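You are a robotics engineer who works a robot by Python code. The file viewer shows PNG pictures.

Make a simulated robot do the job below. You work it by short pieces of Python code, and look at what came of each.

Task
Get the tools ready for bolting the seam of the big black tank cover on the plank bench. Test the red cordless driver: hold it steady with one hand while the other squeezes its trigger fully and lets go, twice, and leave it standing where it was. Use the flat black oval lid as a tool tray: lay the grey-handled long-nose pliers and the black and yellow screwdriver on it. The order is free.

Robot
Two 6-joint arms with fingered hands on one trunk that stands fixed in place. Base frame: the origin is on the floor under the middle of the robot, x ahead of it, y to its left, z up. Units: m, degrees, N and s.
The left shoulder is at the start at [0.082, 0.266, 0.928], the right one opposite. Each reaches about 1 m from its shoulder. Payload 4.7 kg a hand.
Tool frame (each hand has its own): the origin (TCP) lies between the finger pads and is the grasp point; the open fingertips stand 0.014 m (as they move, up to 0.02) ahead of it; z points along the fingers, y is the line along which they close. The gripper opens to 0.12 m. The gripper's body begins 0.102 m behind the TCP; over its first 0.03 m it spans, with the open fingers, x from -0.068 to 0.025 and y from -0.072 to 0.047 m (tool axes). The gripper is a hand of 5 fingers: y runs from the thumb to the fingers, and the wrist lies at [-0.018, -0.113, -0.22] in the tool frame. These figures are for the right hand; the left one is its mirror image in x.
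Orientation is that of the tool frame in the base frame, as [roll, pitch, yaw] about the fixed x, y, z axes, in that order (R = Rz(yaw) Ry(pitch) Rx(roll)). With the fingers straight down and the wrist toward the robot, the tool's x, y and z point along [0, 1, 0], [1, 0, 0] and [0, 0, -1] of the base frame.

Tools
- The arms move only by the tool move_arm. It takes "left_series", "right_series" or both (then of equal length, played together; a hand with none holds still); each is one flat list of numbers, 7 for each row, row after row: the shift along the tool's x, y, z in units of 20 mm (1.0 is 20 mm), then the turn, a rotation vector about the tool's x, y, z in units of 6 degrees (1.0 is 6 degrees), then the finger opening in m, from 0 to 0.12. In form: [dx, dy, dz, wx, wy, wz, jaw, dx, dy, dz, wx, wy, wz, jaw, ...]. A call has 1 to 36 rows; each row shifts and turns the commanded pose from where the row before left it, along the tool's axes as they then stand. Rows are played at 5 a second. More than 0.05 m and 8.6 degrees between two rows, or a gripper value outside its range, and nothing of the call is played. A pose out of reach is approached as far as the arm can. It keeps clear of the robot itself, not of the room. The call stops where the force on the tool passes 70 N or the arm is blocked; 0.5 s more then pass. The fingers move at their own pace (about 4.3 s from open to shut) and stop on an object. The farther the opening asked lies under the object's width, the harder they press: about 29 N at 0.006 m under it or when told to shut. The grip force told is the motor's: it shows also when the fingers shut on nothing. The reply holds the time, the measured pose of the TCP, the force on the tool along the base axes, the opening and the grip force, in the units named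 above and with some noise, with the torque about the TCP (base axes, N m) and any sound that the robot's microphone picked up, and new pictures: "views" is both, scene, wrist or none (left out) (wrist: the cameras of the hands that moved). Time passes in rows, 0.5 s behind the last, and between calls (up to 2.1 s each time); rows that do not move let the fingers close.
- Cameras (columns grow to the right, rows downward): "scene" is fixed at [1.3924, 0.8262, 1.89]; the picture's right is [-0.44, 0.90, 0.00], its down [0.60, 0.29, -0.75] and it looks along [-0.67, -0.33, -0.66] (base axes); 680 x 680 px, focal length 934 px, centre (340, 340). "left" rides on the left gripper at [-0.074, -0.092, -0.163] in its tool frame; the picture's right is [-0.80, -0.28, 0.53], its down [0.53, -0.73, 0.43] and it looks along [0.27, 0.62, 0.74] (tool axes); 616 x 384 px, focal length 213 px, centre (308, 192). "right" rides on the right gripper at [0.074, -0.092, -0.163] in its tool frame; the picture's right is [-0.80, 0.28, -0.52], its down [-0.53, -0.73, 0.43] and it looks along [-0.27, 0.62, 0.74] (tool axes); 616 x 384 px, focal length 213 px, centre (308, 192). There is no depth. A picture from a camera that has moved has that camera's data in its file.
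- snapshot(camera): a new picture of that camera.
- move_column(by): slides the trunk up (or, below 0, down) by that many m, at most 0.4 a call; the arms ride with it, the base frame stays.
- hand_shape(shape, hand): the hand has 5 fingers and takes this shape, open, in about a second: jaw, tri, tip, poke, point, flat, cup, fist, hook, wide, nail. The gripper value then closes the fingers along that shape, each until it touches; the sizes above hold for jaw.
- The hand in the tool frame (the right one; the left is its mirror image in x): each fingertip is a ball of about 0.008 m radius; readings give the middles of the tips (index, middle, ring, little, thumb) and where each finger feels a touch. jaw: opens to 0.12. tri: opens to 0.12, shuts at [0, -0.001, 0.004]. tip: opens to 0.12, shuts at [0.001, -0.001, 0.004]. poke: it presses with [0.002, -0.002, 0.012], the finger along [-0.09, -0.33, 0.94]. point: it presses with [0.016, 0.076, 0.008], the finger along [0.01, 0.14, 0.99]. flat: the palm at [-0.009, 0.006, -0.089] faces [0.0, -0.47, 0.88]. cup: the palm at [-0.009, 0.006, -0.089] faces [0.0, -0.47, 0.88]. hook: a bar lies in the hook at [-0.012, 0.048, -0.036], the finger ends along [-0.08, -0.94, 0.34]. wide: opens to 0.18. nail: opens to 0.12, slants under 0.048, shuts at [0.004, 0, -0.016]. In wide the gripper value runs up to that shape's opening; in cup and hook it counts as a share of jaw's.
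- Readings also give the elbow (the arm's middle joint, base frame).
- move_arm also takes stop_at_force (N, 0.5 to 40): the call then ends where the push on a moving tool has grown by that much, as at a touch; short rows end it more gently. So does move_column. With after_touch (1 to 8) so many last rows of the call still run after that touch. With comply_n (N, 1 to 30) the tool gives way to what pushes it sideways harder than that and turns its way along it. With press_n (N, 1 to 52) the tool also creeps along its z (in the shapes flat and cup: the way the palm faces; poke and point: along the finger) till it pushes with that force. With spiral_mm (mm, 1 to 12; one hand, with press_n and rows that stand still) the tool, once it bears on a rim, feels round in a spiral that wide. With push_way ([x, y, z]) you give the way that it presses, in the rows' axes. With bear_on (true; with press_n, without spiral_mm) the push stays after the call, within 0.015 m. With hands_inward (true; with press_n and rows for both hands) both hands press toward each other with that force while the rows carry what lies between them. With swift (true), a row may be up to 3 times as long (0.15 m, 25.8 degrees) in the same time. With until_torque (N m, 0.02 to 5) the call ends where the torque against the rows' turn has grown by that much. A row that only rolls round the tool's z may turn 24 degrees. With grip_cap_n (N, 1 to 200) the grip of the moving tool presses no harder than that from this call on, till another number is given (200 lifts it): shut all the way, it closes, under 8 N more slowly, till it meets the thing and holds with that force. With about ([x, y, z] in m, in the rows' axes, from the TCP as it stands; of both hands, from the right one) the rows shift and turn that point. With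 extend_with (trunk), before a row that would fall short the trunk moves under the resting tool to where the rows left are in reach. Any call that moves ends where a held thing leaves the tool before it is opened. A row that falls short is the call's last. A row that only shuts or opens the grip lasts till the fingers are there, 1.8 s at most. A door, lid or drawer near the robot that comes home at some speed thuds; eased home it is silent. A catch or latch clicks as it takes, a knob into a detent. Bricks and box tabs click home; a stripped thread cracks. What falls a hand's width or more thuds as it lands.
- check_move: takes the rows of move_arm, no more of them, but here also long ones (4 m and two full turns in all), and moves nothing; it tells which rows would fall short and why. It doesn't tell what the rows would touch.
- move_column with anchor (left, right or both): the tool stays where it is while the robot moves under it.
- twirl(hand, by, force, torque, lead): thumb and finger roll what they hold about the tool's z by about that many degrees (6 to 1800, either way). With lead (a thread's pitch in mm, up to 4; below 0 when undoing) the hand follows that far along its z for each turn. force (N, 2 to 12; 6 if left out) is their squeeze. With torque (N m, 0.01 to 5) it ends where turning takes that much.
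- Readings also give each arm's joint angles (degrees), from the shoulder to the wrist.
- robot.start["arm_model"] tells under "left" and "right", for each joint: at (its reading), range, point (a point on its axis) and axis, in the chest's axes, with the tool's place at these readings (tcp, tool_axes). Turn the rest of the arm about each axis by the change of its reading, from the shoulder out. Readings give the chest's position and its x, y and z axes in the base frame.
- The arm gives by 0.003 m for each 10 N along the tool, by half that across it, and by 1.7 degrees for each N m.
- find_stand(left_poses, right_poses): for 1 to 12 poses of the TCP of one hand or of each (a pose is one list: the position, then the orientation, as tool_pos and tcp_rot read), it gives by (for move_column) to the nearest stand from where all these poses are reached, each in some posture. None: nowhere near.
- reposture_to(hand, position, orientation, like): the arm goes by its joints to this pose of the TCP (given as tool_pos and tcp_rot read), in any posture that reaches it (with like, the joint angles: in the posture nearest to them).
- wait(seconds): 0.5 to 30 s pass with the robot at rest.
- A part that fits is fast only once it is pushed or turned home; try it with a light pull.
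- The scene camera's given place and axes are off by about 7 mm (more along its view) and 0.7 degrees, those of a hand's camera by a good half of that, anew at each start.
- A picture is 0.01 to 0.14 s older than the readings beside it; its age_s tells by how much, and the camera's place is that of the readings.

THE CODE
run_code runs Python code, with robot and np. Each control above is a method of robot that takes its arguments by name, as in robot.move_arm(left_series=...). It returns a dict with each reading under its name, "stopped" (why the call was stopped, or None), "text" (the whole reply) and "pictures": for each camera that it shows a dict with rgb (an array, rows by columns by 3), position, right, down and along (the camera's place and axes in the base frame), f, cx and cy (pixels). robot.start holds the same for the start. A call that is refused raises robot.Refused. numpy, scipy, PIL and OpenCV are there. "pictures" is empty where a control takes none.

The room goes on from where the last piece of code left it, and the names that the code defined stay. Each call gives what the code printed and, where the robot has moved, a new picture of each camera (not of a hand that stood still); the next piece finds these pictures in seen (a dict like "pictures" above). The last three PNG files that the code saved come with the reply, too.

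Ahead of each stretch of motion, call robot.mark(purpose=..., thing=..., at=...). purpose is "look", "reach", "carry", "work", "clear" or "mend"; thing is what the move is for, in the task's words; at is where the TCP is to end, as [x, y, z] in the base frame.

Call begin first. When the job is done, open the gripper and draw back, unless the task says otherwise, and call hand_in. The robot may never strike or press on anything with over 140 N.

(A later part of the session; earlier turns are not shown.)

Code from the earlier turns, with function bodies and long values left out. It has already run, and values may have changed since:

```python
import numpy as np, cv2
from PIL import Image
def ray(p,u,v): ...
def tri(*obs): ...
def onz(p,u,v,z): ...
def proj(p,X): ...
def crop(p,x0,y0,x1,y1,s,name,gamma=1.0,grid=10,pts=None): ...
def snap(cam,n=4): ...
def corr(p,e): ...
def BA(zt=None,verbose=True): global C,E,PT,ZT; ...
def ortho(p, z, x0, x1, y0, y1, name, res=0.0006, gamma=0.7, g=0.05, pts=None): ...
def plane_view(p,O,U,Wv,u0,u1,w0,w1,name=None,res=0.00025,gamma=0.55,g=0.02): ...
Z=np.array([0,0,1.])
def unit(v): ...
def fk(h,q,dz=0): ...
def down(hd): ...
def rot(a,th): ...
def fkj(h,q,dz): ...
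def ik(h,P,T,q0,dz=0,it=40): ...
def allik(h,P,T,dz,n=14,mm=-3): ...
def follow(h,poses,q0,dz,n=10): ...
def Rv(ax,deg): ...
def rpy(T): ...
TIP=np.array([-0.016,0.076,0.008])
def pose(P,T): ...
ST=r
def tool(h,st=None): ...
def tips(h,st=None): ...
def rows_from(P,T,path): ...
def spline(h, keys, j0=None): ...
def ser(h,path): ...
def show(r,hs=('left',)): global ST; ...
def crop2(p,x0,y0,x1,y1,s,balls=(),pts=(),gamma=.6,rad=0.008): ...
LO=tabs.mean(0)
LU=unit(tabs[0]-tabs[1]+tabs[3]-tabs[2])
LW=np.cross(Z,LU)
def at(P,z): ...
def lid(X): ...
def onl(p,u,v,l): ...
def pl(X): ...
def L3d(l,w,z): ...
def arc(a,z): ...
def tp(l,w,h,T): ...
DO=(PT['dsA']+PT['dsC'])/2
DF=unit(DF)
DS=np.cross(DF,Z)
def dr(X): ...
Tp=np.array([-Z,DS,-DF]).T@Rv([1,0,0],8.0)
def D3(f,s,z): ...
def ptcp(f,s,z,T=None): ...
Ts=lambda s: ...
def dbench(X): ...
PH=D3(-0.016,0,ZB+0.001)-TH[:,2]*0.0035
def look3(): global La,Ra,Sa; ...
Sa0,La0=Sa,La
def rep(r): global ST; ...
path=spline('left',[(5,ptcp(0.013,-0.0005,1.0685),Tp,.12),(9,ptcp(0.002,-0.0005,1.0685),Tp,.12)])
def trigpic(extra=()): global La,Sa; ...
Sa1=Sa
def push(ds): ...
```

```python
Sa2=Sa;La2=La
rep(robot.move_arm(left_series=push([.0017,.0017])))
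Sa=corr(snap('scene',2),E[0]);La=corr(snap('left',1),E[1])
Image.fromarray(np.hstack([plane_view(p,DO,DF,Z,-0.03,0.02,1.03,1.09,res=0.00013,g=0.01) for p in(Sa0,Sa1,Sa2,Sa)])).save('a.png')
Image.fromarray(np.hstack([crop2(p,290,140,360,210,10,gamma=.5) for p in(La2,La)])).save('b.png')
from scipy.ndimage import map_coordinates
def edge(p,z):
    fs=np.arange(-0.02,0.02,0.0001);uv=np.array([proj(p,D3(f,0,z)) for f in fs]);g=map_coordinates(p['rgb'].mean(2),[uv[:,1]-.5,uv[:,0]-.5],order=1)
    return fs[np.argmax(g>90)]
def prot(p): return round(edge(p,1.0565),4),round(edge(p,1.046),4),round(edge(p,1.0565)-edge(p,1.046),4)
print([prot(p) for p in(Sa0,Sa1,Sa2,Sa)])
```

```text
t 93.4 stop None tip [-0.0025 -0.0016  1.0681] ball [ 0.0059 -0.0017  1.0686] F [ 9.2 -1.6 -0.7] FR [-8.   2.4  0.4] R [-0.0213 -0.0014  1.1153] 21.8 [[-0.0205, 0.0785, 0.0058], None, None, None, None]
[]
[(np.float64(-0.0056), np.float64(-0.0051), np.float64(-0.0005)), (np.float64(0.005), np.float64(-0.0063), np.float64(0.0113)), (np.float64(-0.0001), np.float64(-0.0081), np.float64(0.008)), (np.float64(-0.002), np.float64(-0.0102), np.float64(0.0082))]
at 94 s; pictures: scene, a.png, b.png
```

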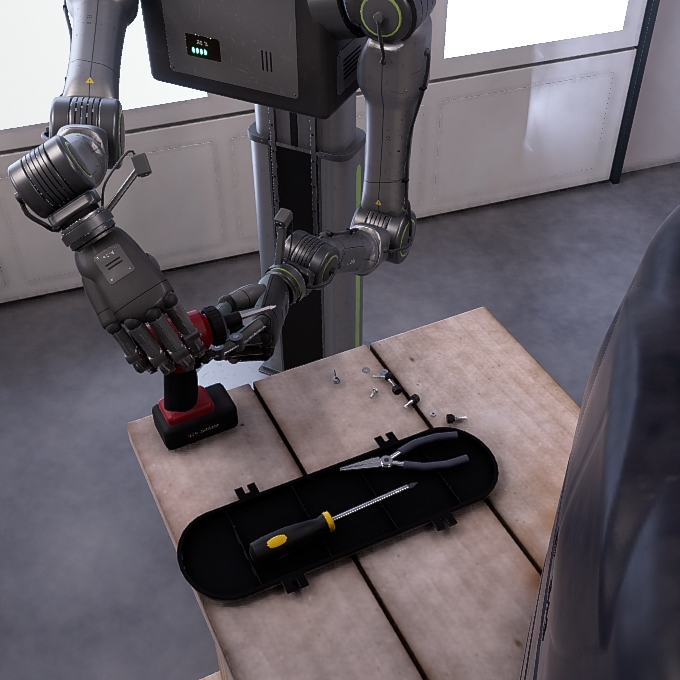

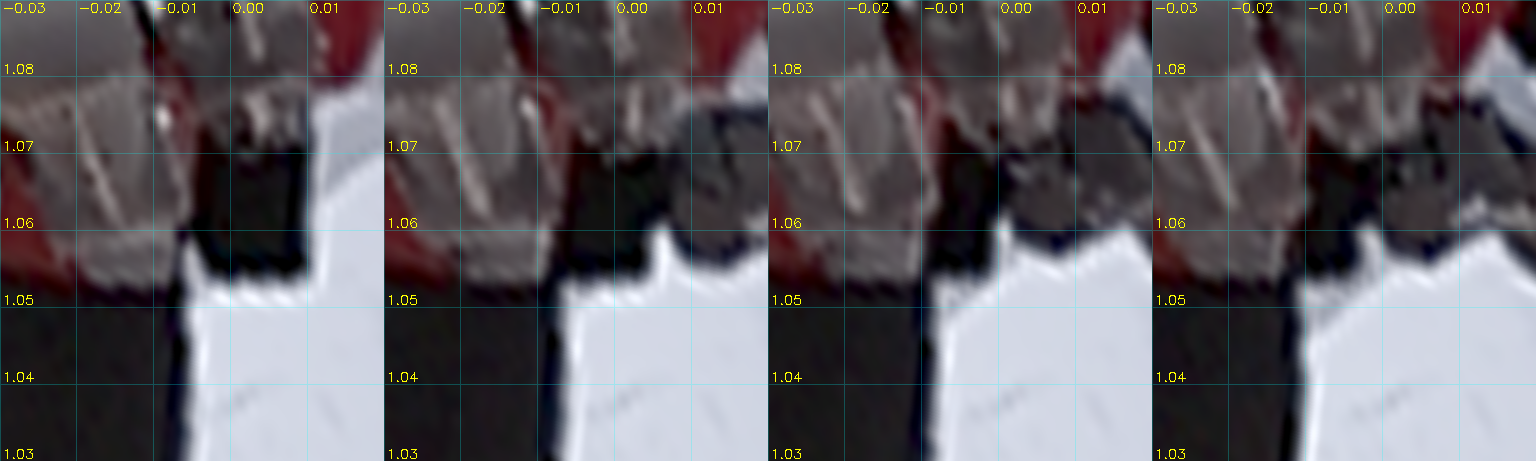

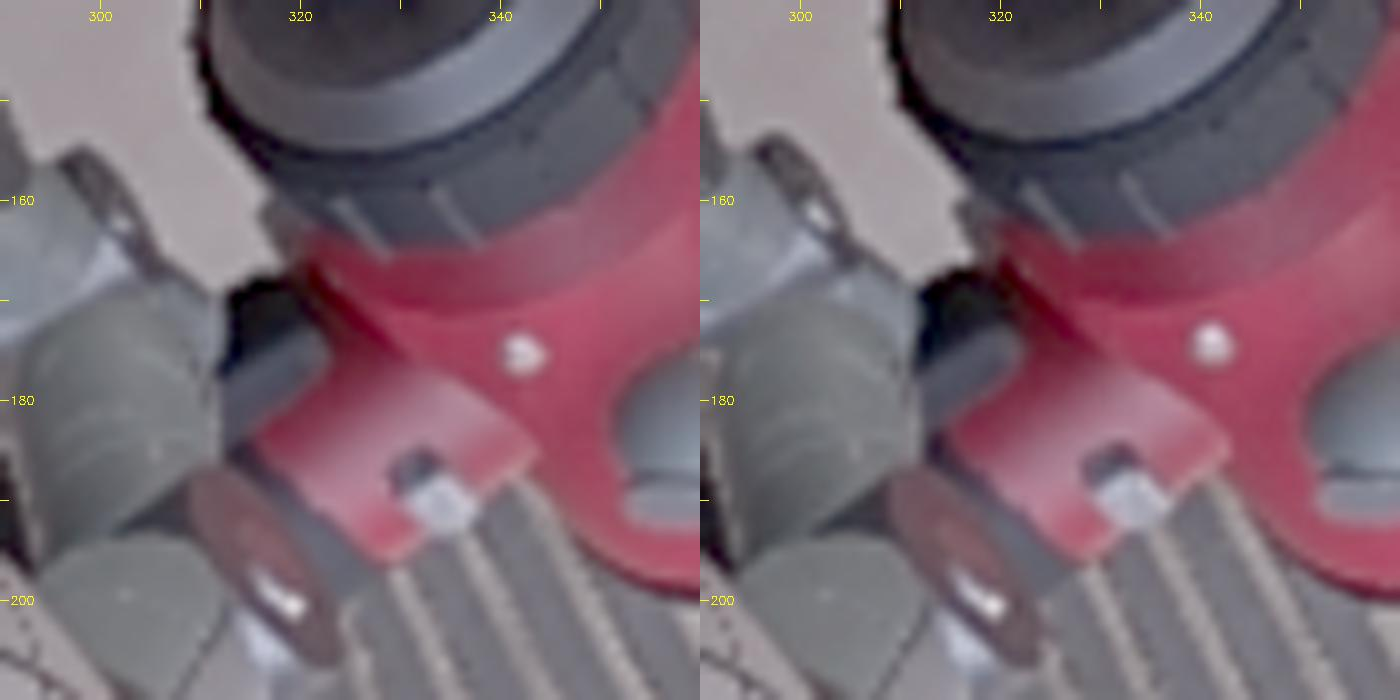

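```python
Sa3=Sa
rep(robot.wait(seconds=0.5))
robot.mark(purpose='work',thing="red cordless driver's trigger",at=ptcp(0.015,-0.0005,1.0685).tolist())
rep(robot.move_arm(left_series=push([-.005,-.007,-.007,-.004])))
Sa=corr(snap('scene',2),E[0]);Sa4=Sa
Image.fromarray(np.hstack([plane_view(p,DO,DF,Z,-0.03,0.03,1.03,1.09,res=0.00013,g=0.01) for p in(Sa0,Sa3,Sa)])).save('a.png')
```

```text
t 96.9 stop None tip [-4.9000e-03 -9.0000e-04  1.0694e+00] ball [ 3.9000e-03 -8.0000e-04  1.0693e+00] F [8.1 1.  0.2] FR [-8.9 -0.1  0.1] R [-0.0217 -0.0017  1.1154] 22.4 [[-0.0212, 0.0805, 0.0059], None, None, None, None]
[]
t 98.3 stop None tip [ 0.0145 -0.0021  1.0697] ball [ 0.0218 -0.0041  1.0693] F [1.5 0.2 1.2] FR [-3.8  0.8 -0.1] R [-1.8600e-02 -8.0000e-04  1.1159e+00] 22.5 None
[]
at 99 s; pictures: scene, left, a.png
```

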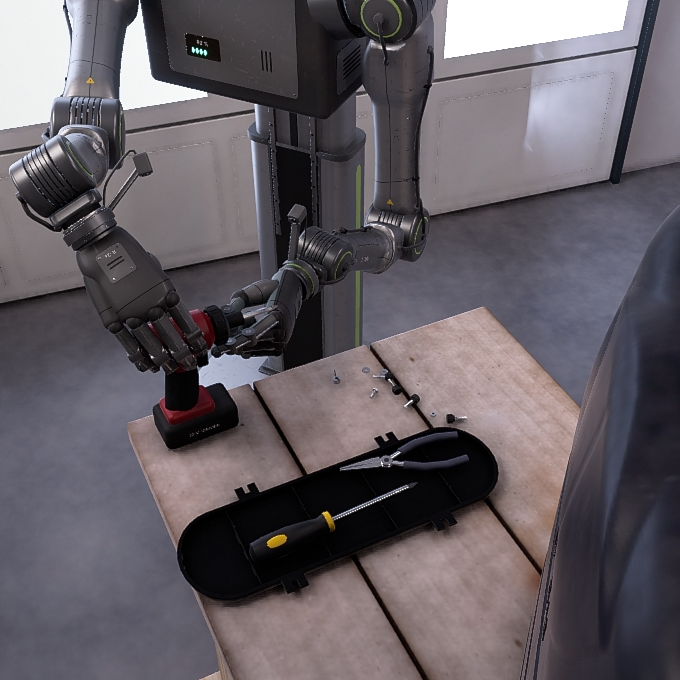

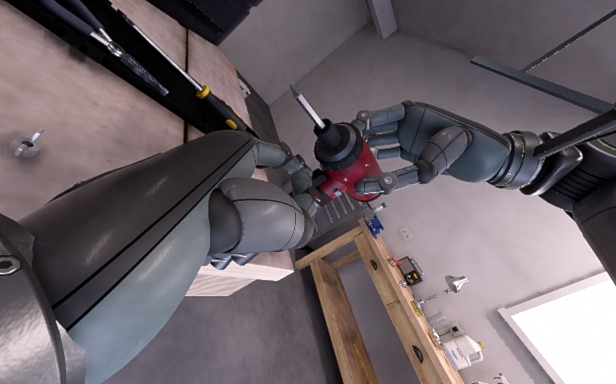

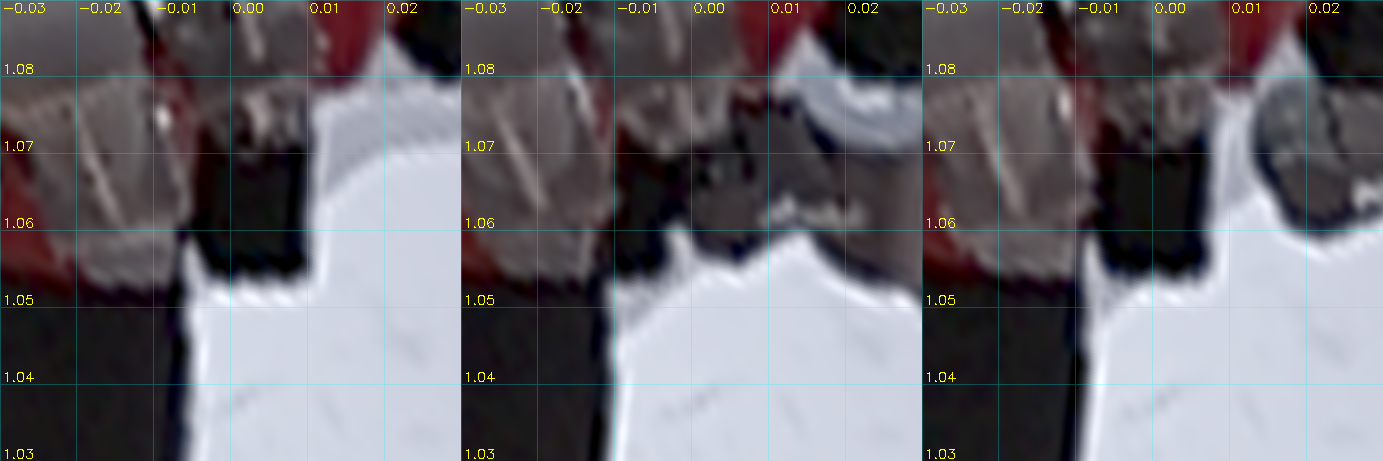

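```python
def rows_w(h,vs,j):
    P,T=tool(h);return [float(x) for v in vs for x in [*(T.T@v/0.02),0,0,0,j]]
robot.mark(purpose='work',thing="red cordless driver's trigger",at=ptcp(-0.003,-0.0005,1.0685).tolist())
lv=[-DF*.004+DS*.0015-Z*.001]+[-DF*d for d in(.005,.005,.004,.003,.002,0,0,0)]
rv_=[DF*d for d in(0,0,.001,.0015,.0015,.001,0,0,0)]
rep(robot.move_arm(left_series=rows_w('left',lv,.12),right_series=rows_w('right',rv_,.03),views='scene'))
Sa=corr(ST['pictures']['scene'],E[0]);Sa5=Sa
Image.fromarray(np.hstack([plane_view(p,DO,DF,Z,-0.03,0.03,1.03,1.09,res=0.00013,g=0.01) for p in(Sa2,Sa3,Sa)])).save('a.png')
print([prot(p) for p in(Sa2,Sa3,Sa)])
```

```text
t 100.7 stop None tip [-3.2000e-03  8.0000e-04  1.0678e+00] ball [3.8000e-03 9.0000e-04 1.0677e+00] F [11.6 -2.2  0.3] FR [-12.1   3.1   0.3] R [-0.0168 -0.0015  1.1155] 22.5 [[-0.0163, 0.075, 0.0044], None, None, None, None]
['heard: click']
[(np.float64(-0.0001), np.float64(-0.0081), np.float64(0.008)), (np.float64(-0.002), np.float64(-0.0102), np.float64(0.0082)), (np.float64(-0.0001), np.float64(-0.0085), np.float64(0.0084))]
at 101 s; pictures: scene, left, a.png
```

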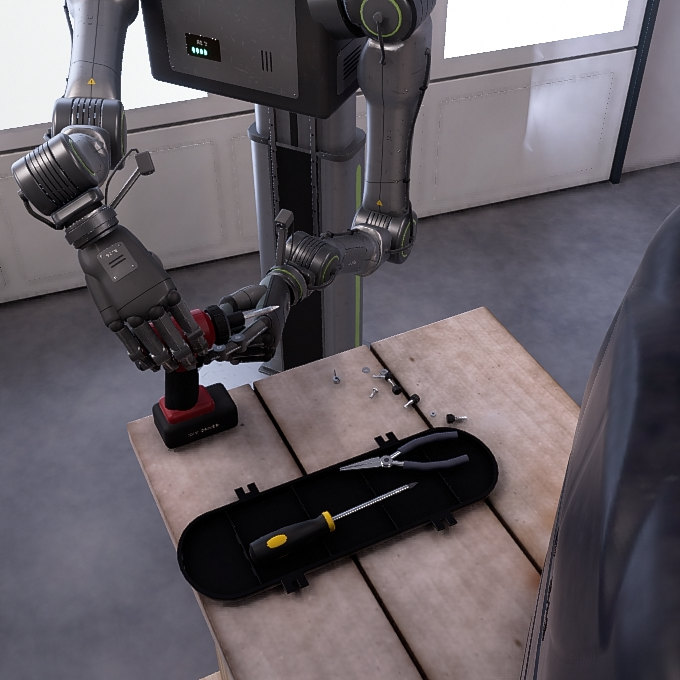

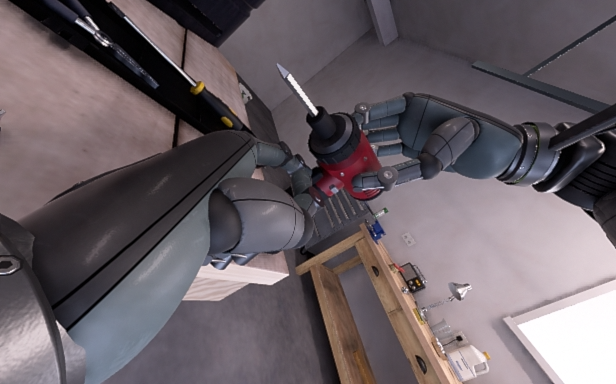

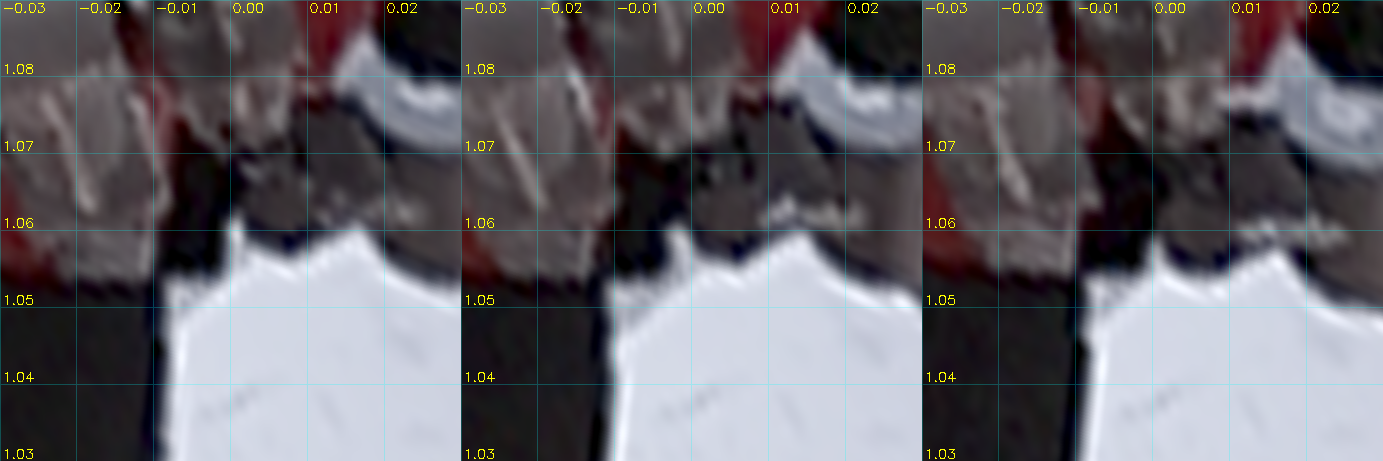

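```python
robot.mark(purpose='clear',thing='red cordless driver',at=ptcp(0.06,0,1.068).tolist())
lv=[DF*d for d in(.004,.007,.01,.014,.016,.012,.006)]
rv_=[-DF*d for d in(.0015,.002,.002,.0015,0,0,0)]
rep(robot.move_arm(left_series=rows_w('left',lv,.12),right_series=rows_w('right',rv_,.03)))
show(robot.move_arm(right_series=[0,0,0,0,0,0,0.052, 0,0,0,0,0,0,0.086]),('right',))
Sa=corr(snap('scene',2),E[0])
Image.fromarray(np.hstack([crop2(p,110,280,290,460,4) for p in(C['S'],Sa)])).save('a.png')
```

```text
t 103.3 stop None tip [0.061  0.0024 1.0673] ball [0.0695 0.0027 1.0681] F [0.7 0.5 0.7] FR [-3.7  1.7  0.7] R [-1.9000e-02  4.0000e-04  1.1159e+00] 22.0 None
[]
stopped: None
t: 105.1
right_tool_pos: [0.6924, 0.2557, 1.115]
right_tcp_rot: [180.0, -19.8, 145.9]
right_force: [-0.7, -0.1, 0.7]
right_mean force: [1.04, -0.12, 0.05]
right_ft_torque: [0.0, -0.05, 0.01]
right_grip_width: 0.0863
right_grip_force: 0.1
right_shape: jaw
right_fingertips: [[0.0072, 0.0518, 0.0045], [-0.0123, 0.051, 0.0052], [-0.0313, 0.0521, 0.0002], [-0.0499, 0.0533, -0.0153], [-0.0002, -0.0518, 0.0048]]
right_joint angles: [73.6, -15.6, 0.0, 49.1, 34.9, -85.0, -9.4]
right_elbow: [0.4467, -0.0626, 1.2051]
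right joints allow a turn about the tool's z of: [0.0, -20.0]
chest position: [0.0043, 0.0019, 1.3253]
at 105 s; pictures: scene, right, left, a.png
```

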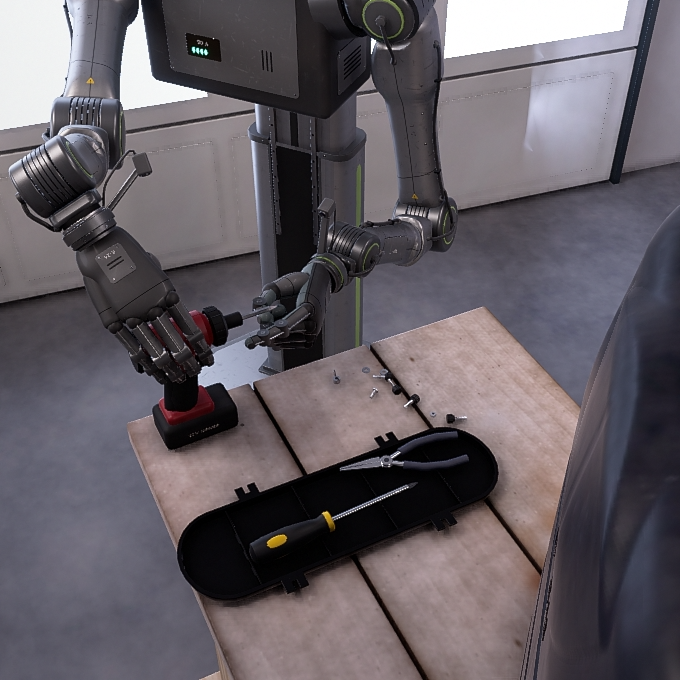

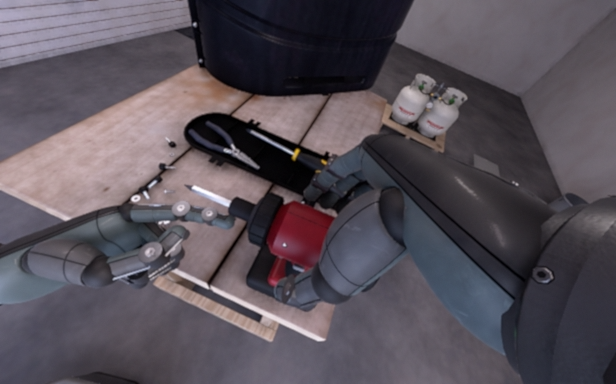

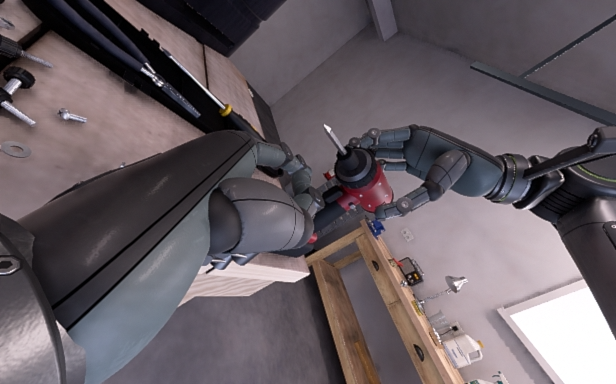

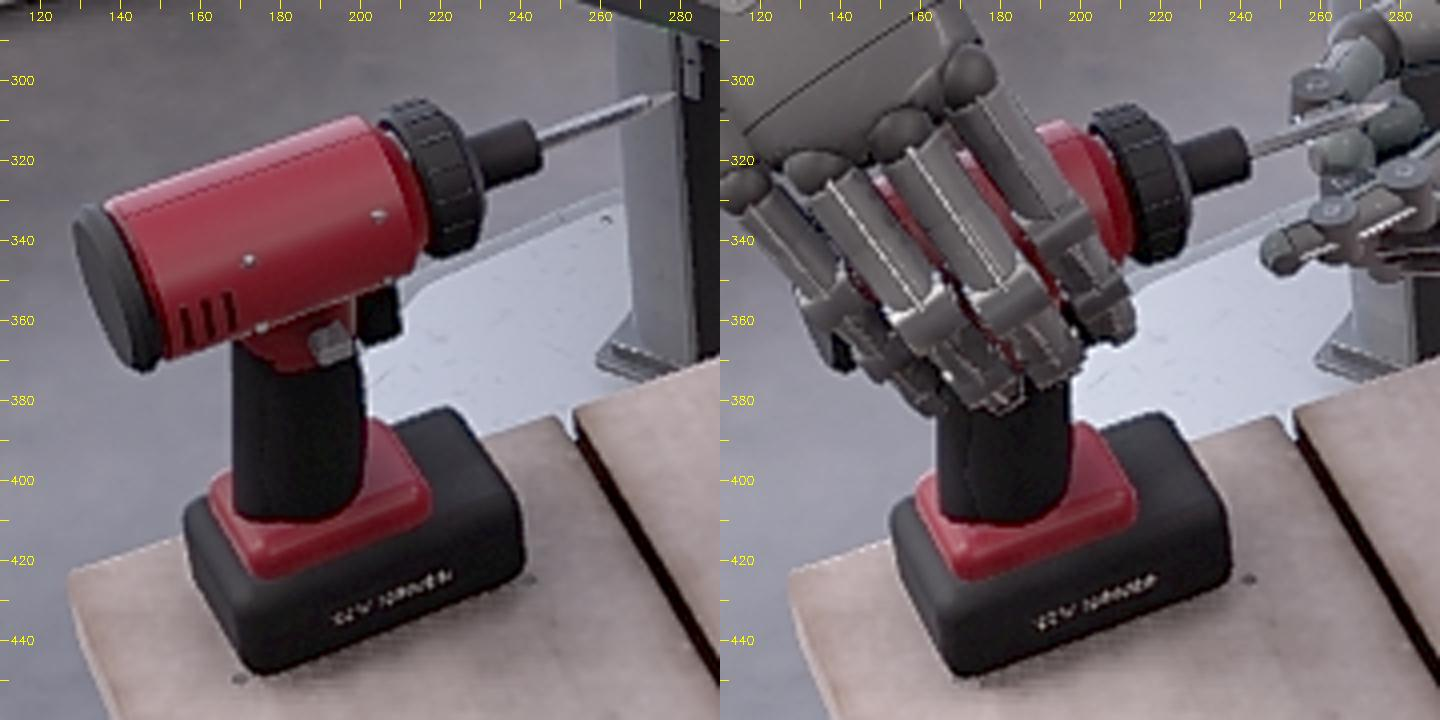

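```python
PR,TR=tool('right')
endR=PR-TR[:,2]*0.15+np.array([-0.07,-0.05,0])
pl_=spline('left',[(6,ptcp(0.15,0.003,1.07),Tp,.12),(11,ptcp(0.20,0.015,1.095),Tp,.12)])
pr_=spline('right',[(5,PR-TR[:,2]*0.065,TR,.105),(11,endR,TR,.12)],j0=.086)
ck=robot.check_move(left_series=ser('left',pl_),right_series=ser('right',pr_))['text'];print(ck)
assert ck.startswith('every row')
robot.mark(purpose='clear',thing='red cordless driver',at=endR.tolist())
r=robot.move_arm(left_series=ser('left',pl_),right_series=ser('right',pr_));print(r['stopped'],[l for l in r['text'].split('\n') if 'heard' in l])
show(robot.hand_shape(shape='jaw',hand='left'),('left','right'))
Sf=corr(snap('scene',3),E[0]);Rf=corr(snap('right',3),E[2])
Image.fromarray(np.vstack([crop2(p,110,280,600,620,2.6) for p in(C['S'],Sf)])).save('a.png')
Image.fromarray(np.vstack([plane_view(p,LO+Z*.004,LU,LW,-0.24,0.24,-0.09,0.09,res=0.0004,gamma=.5,g=.04) for p in(Sf,Rf)])).save('b.png')
```

```text
every row is in reach
left fingertips at the last pose, as now bent (base frame): [[0.514, 0.396, 1.096], [0.408, 0.38, 1.067], [0.401, 0.381, 1.05], [0.397, 0.385, 1.035], [0.465, 0.389, 1.1]]
right fingertips at the last pose, as now bent (base frame): [[0.687, 0.224, 1.254], [0.702, 0.213, 1.247], [0.719, 0.203, 1.246], [0.738, 0.191, 1.254], [0.635, 0.135, 1.253]]
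None []
stopped: None
t: 108.9
left_tool_pos: [0.4641, 0.3399, 1.0796]
left_tcp_rot: [-8.6, 89.9, -50.7]
left_force: [-0.2, 0.5, 0.3]
left_ft_torque: [0.02, 0.01, -0.02]
left_grip_width: 0.1126
left_grip_force: 0.1
left_shape: jaw
left_fingertips: [[-0.008, 0.0639, 0.0055], [0.0127, 0.0641, 0.0057], [0.0329, 0.0611, 0.002], [0.0513, 0.0531, -0.0166], [-0.0024, -0.0639, 0.004]]
left_joint angles: [-25.3, 32.0, 0.0, 139.0, -5.4, -21.6, 125.4]
left_elbow: [-0.0879, 0.4846, 0.9914]
right_tool_pos: [0.6653, 0.1772, 1.256]
right_tcp_rot: [180.0, -19.8, 145.9]
right_force: [0.3, -0.4, 0.1]
right_ft_torque: [0.01, 0.01, 0.01]
right_grip_width: 0.1165
right_grip_force: 0.1
right_shape: jaw
right_fingertips: [[0.0069, 0.0661, 0.004], [-0.0131, 0.0675, 0.004], [-0.0332, 0.0687, 0.0], [-0.0508, 0.067, -0.0228], [-0.0003, -0.0696, 0.0022]]
right_joint angles: [77.0, -7.8, 0.0, 68.8, 43.6, -104.3, 2.8]
right_elbow: [0.476, -0.1058, 1.2359]
chest position: [0.0037, 0.003, 1.3259]
at 109 s; pictures: scene, right, left, a.png, b.png
```

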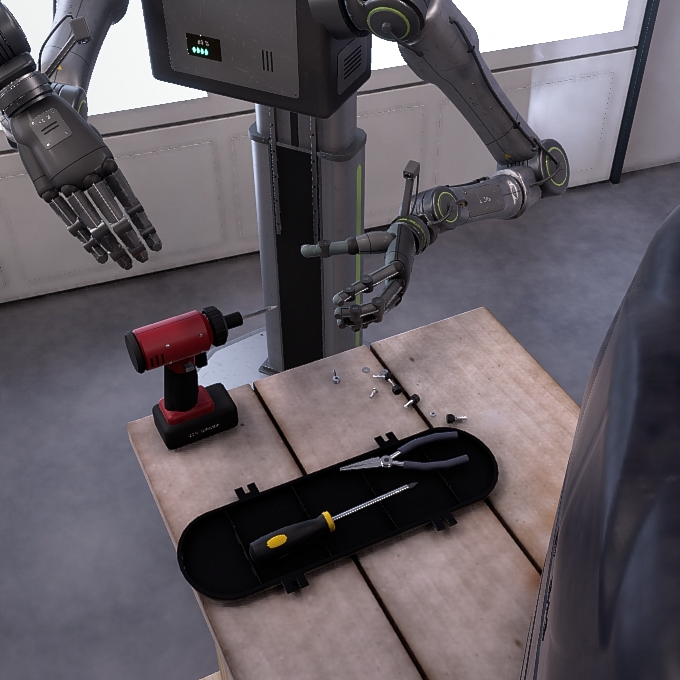

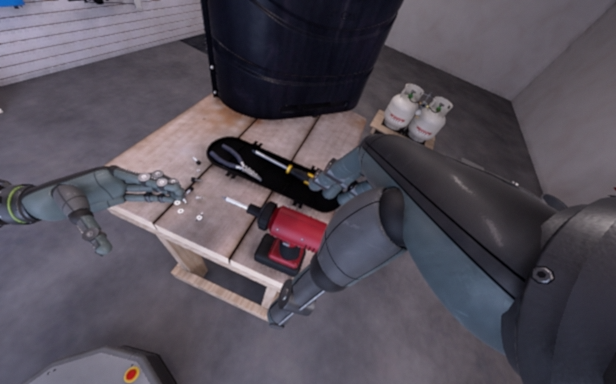

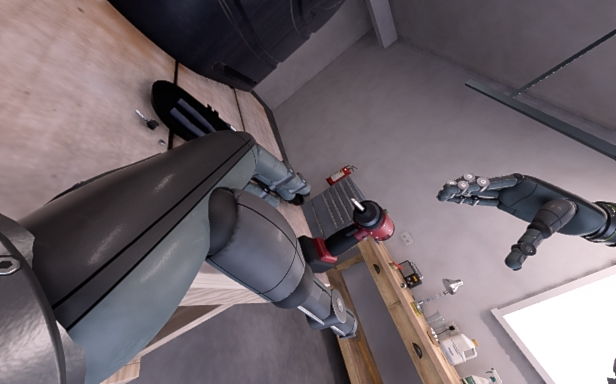

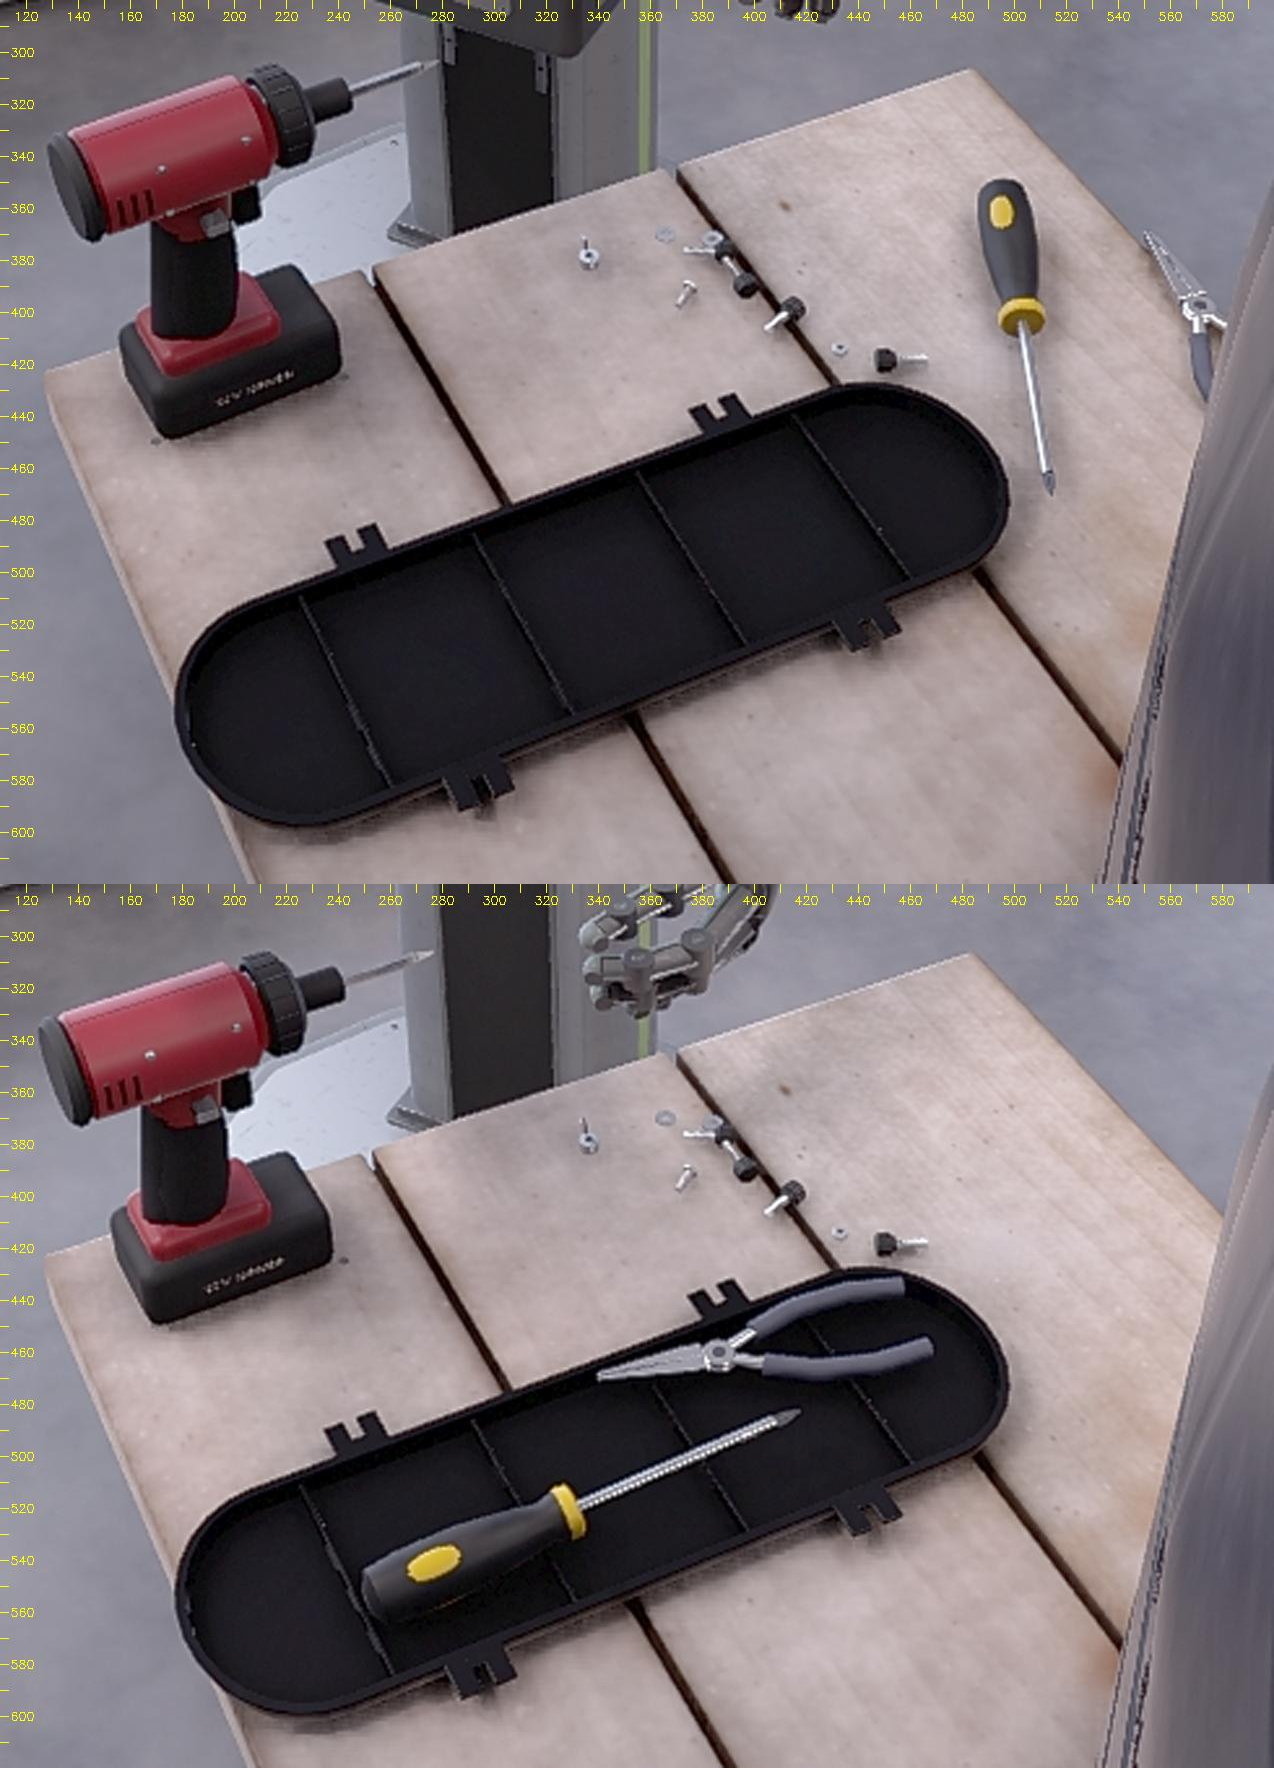

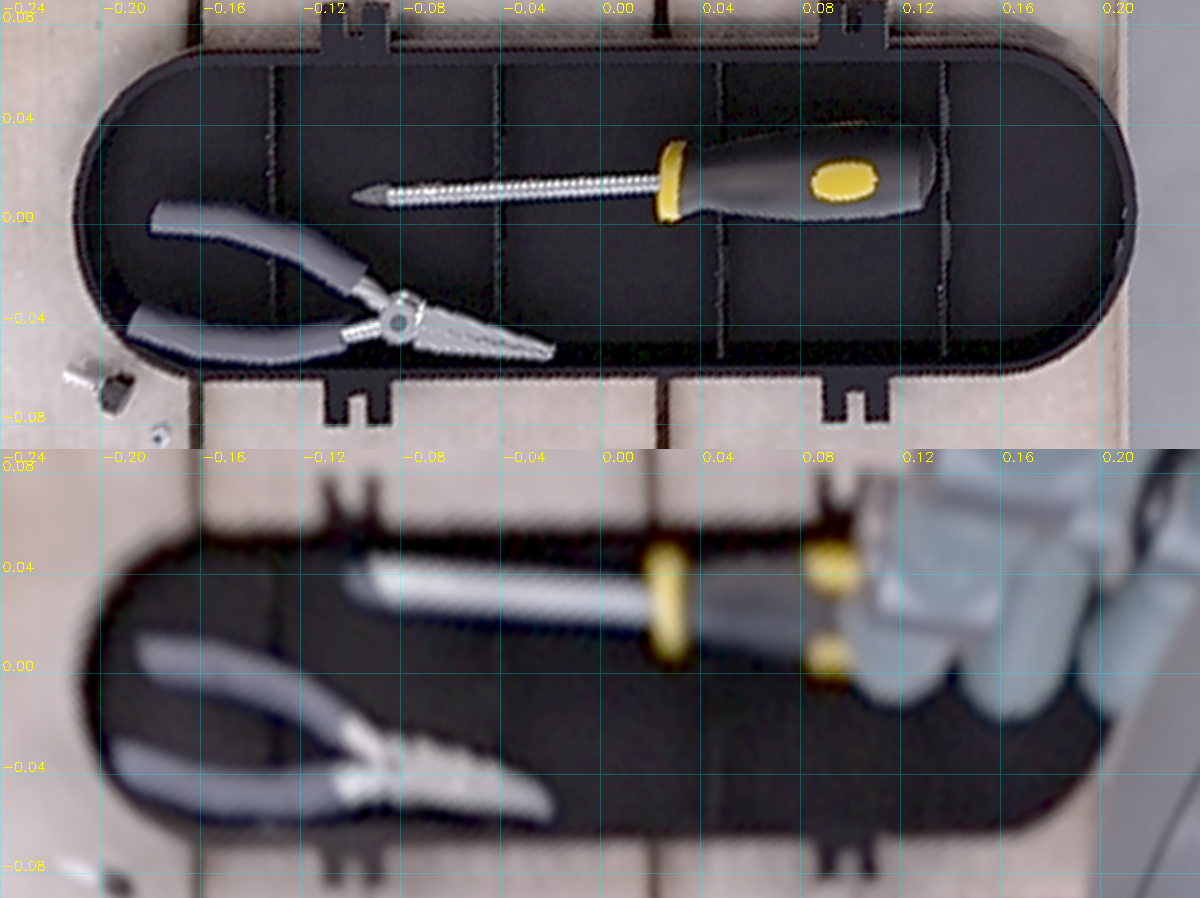

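Request:
hand_in()

```text
Handed in.
```

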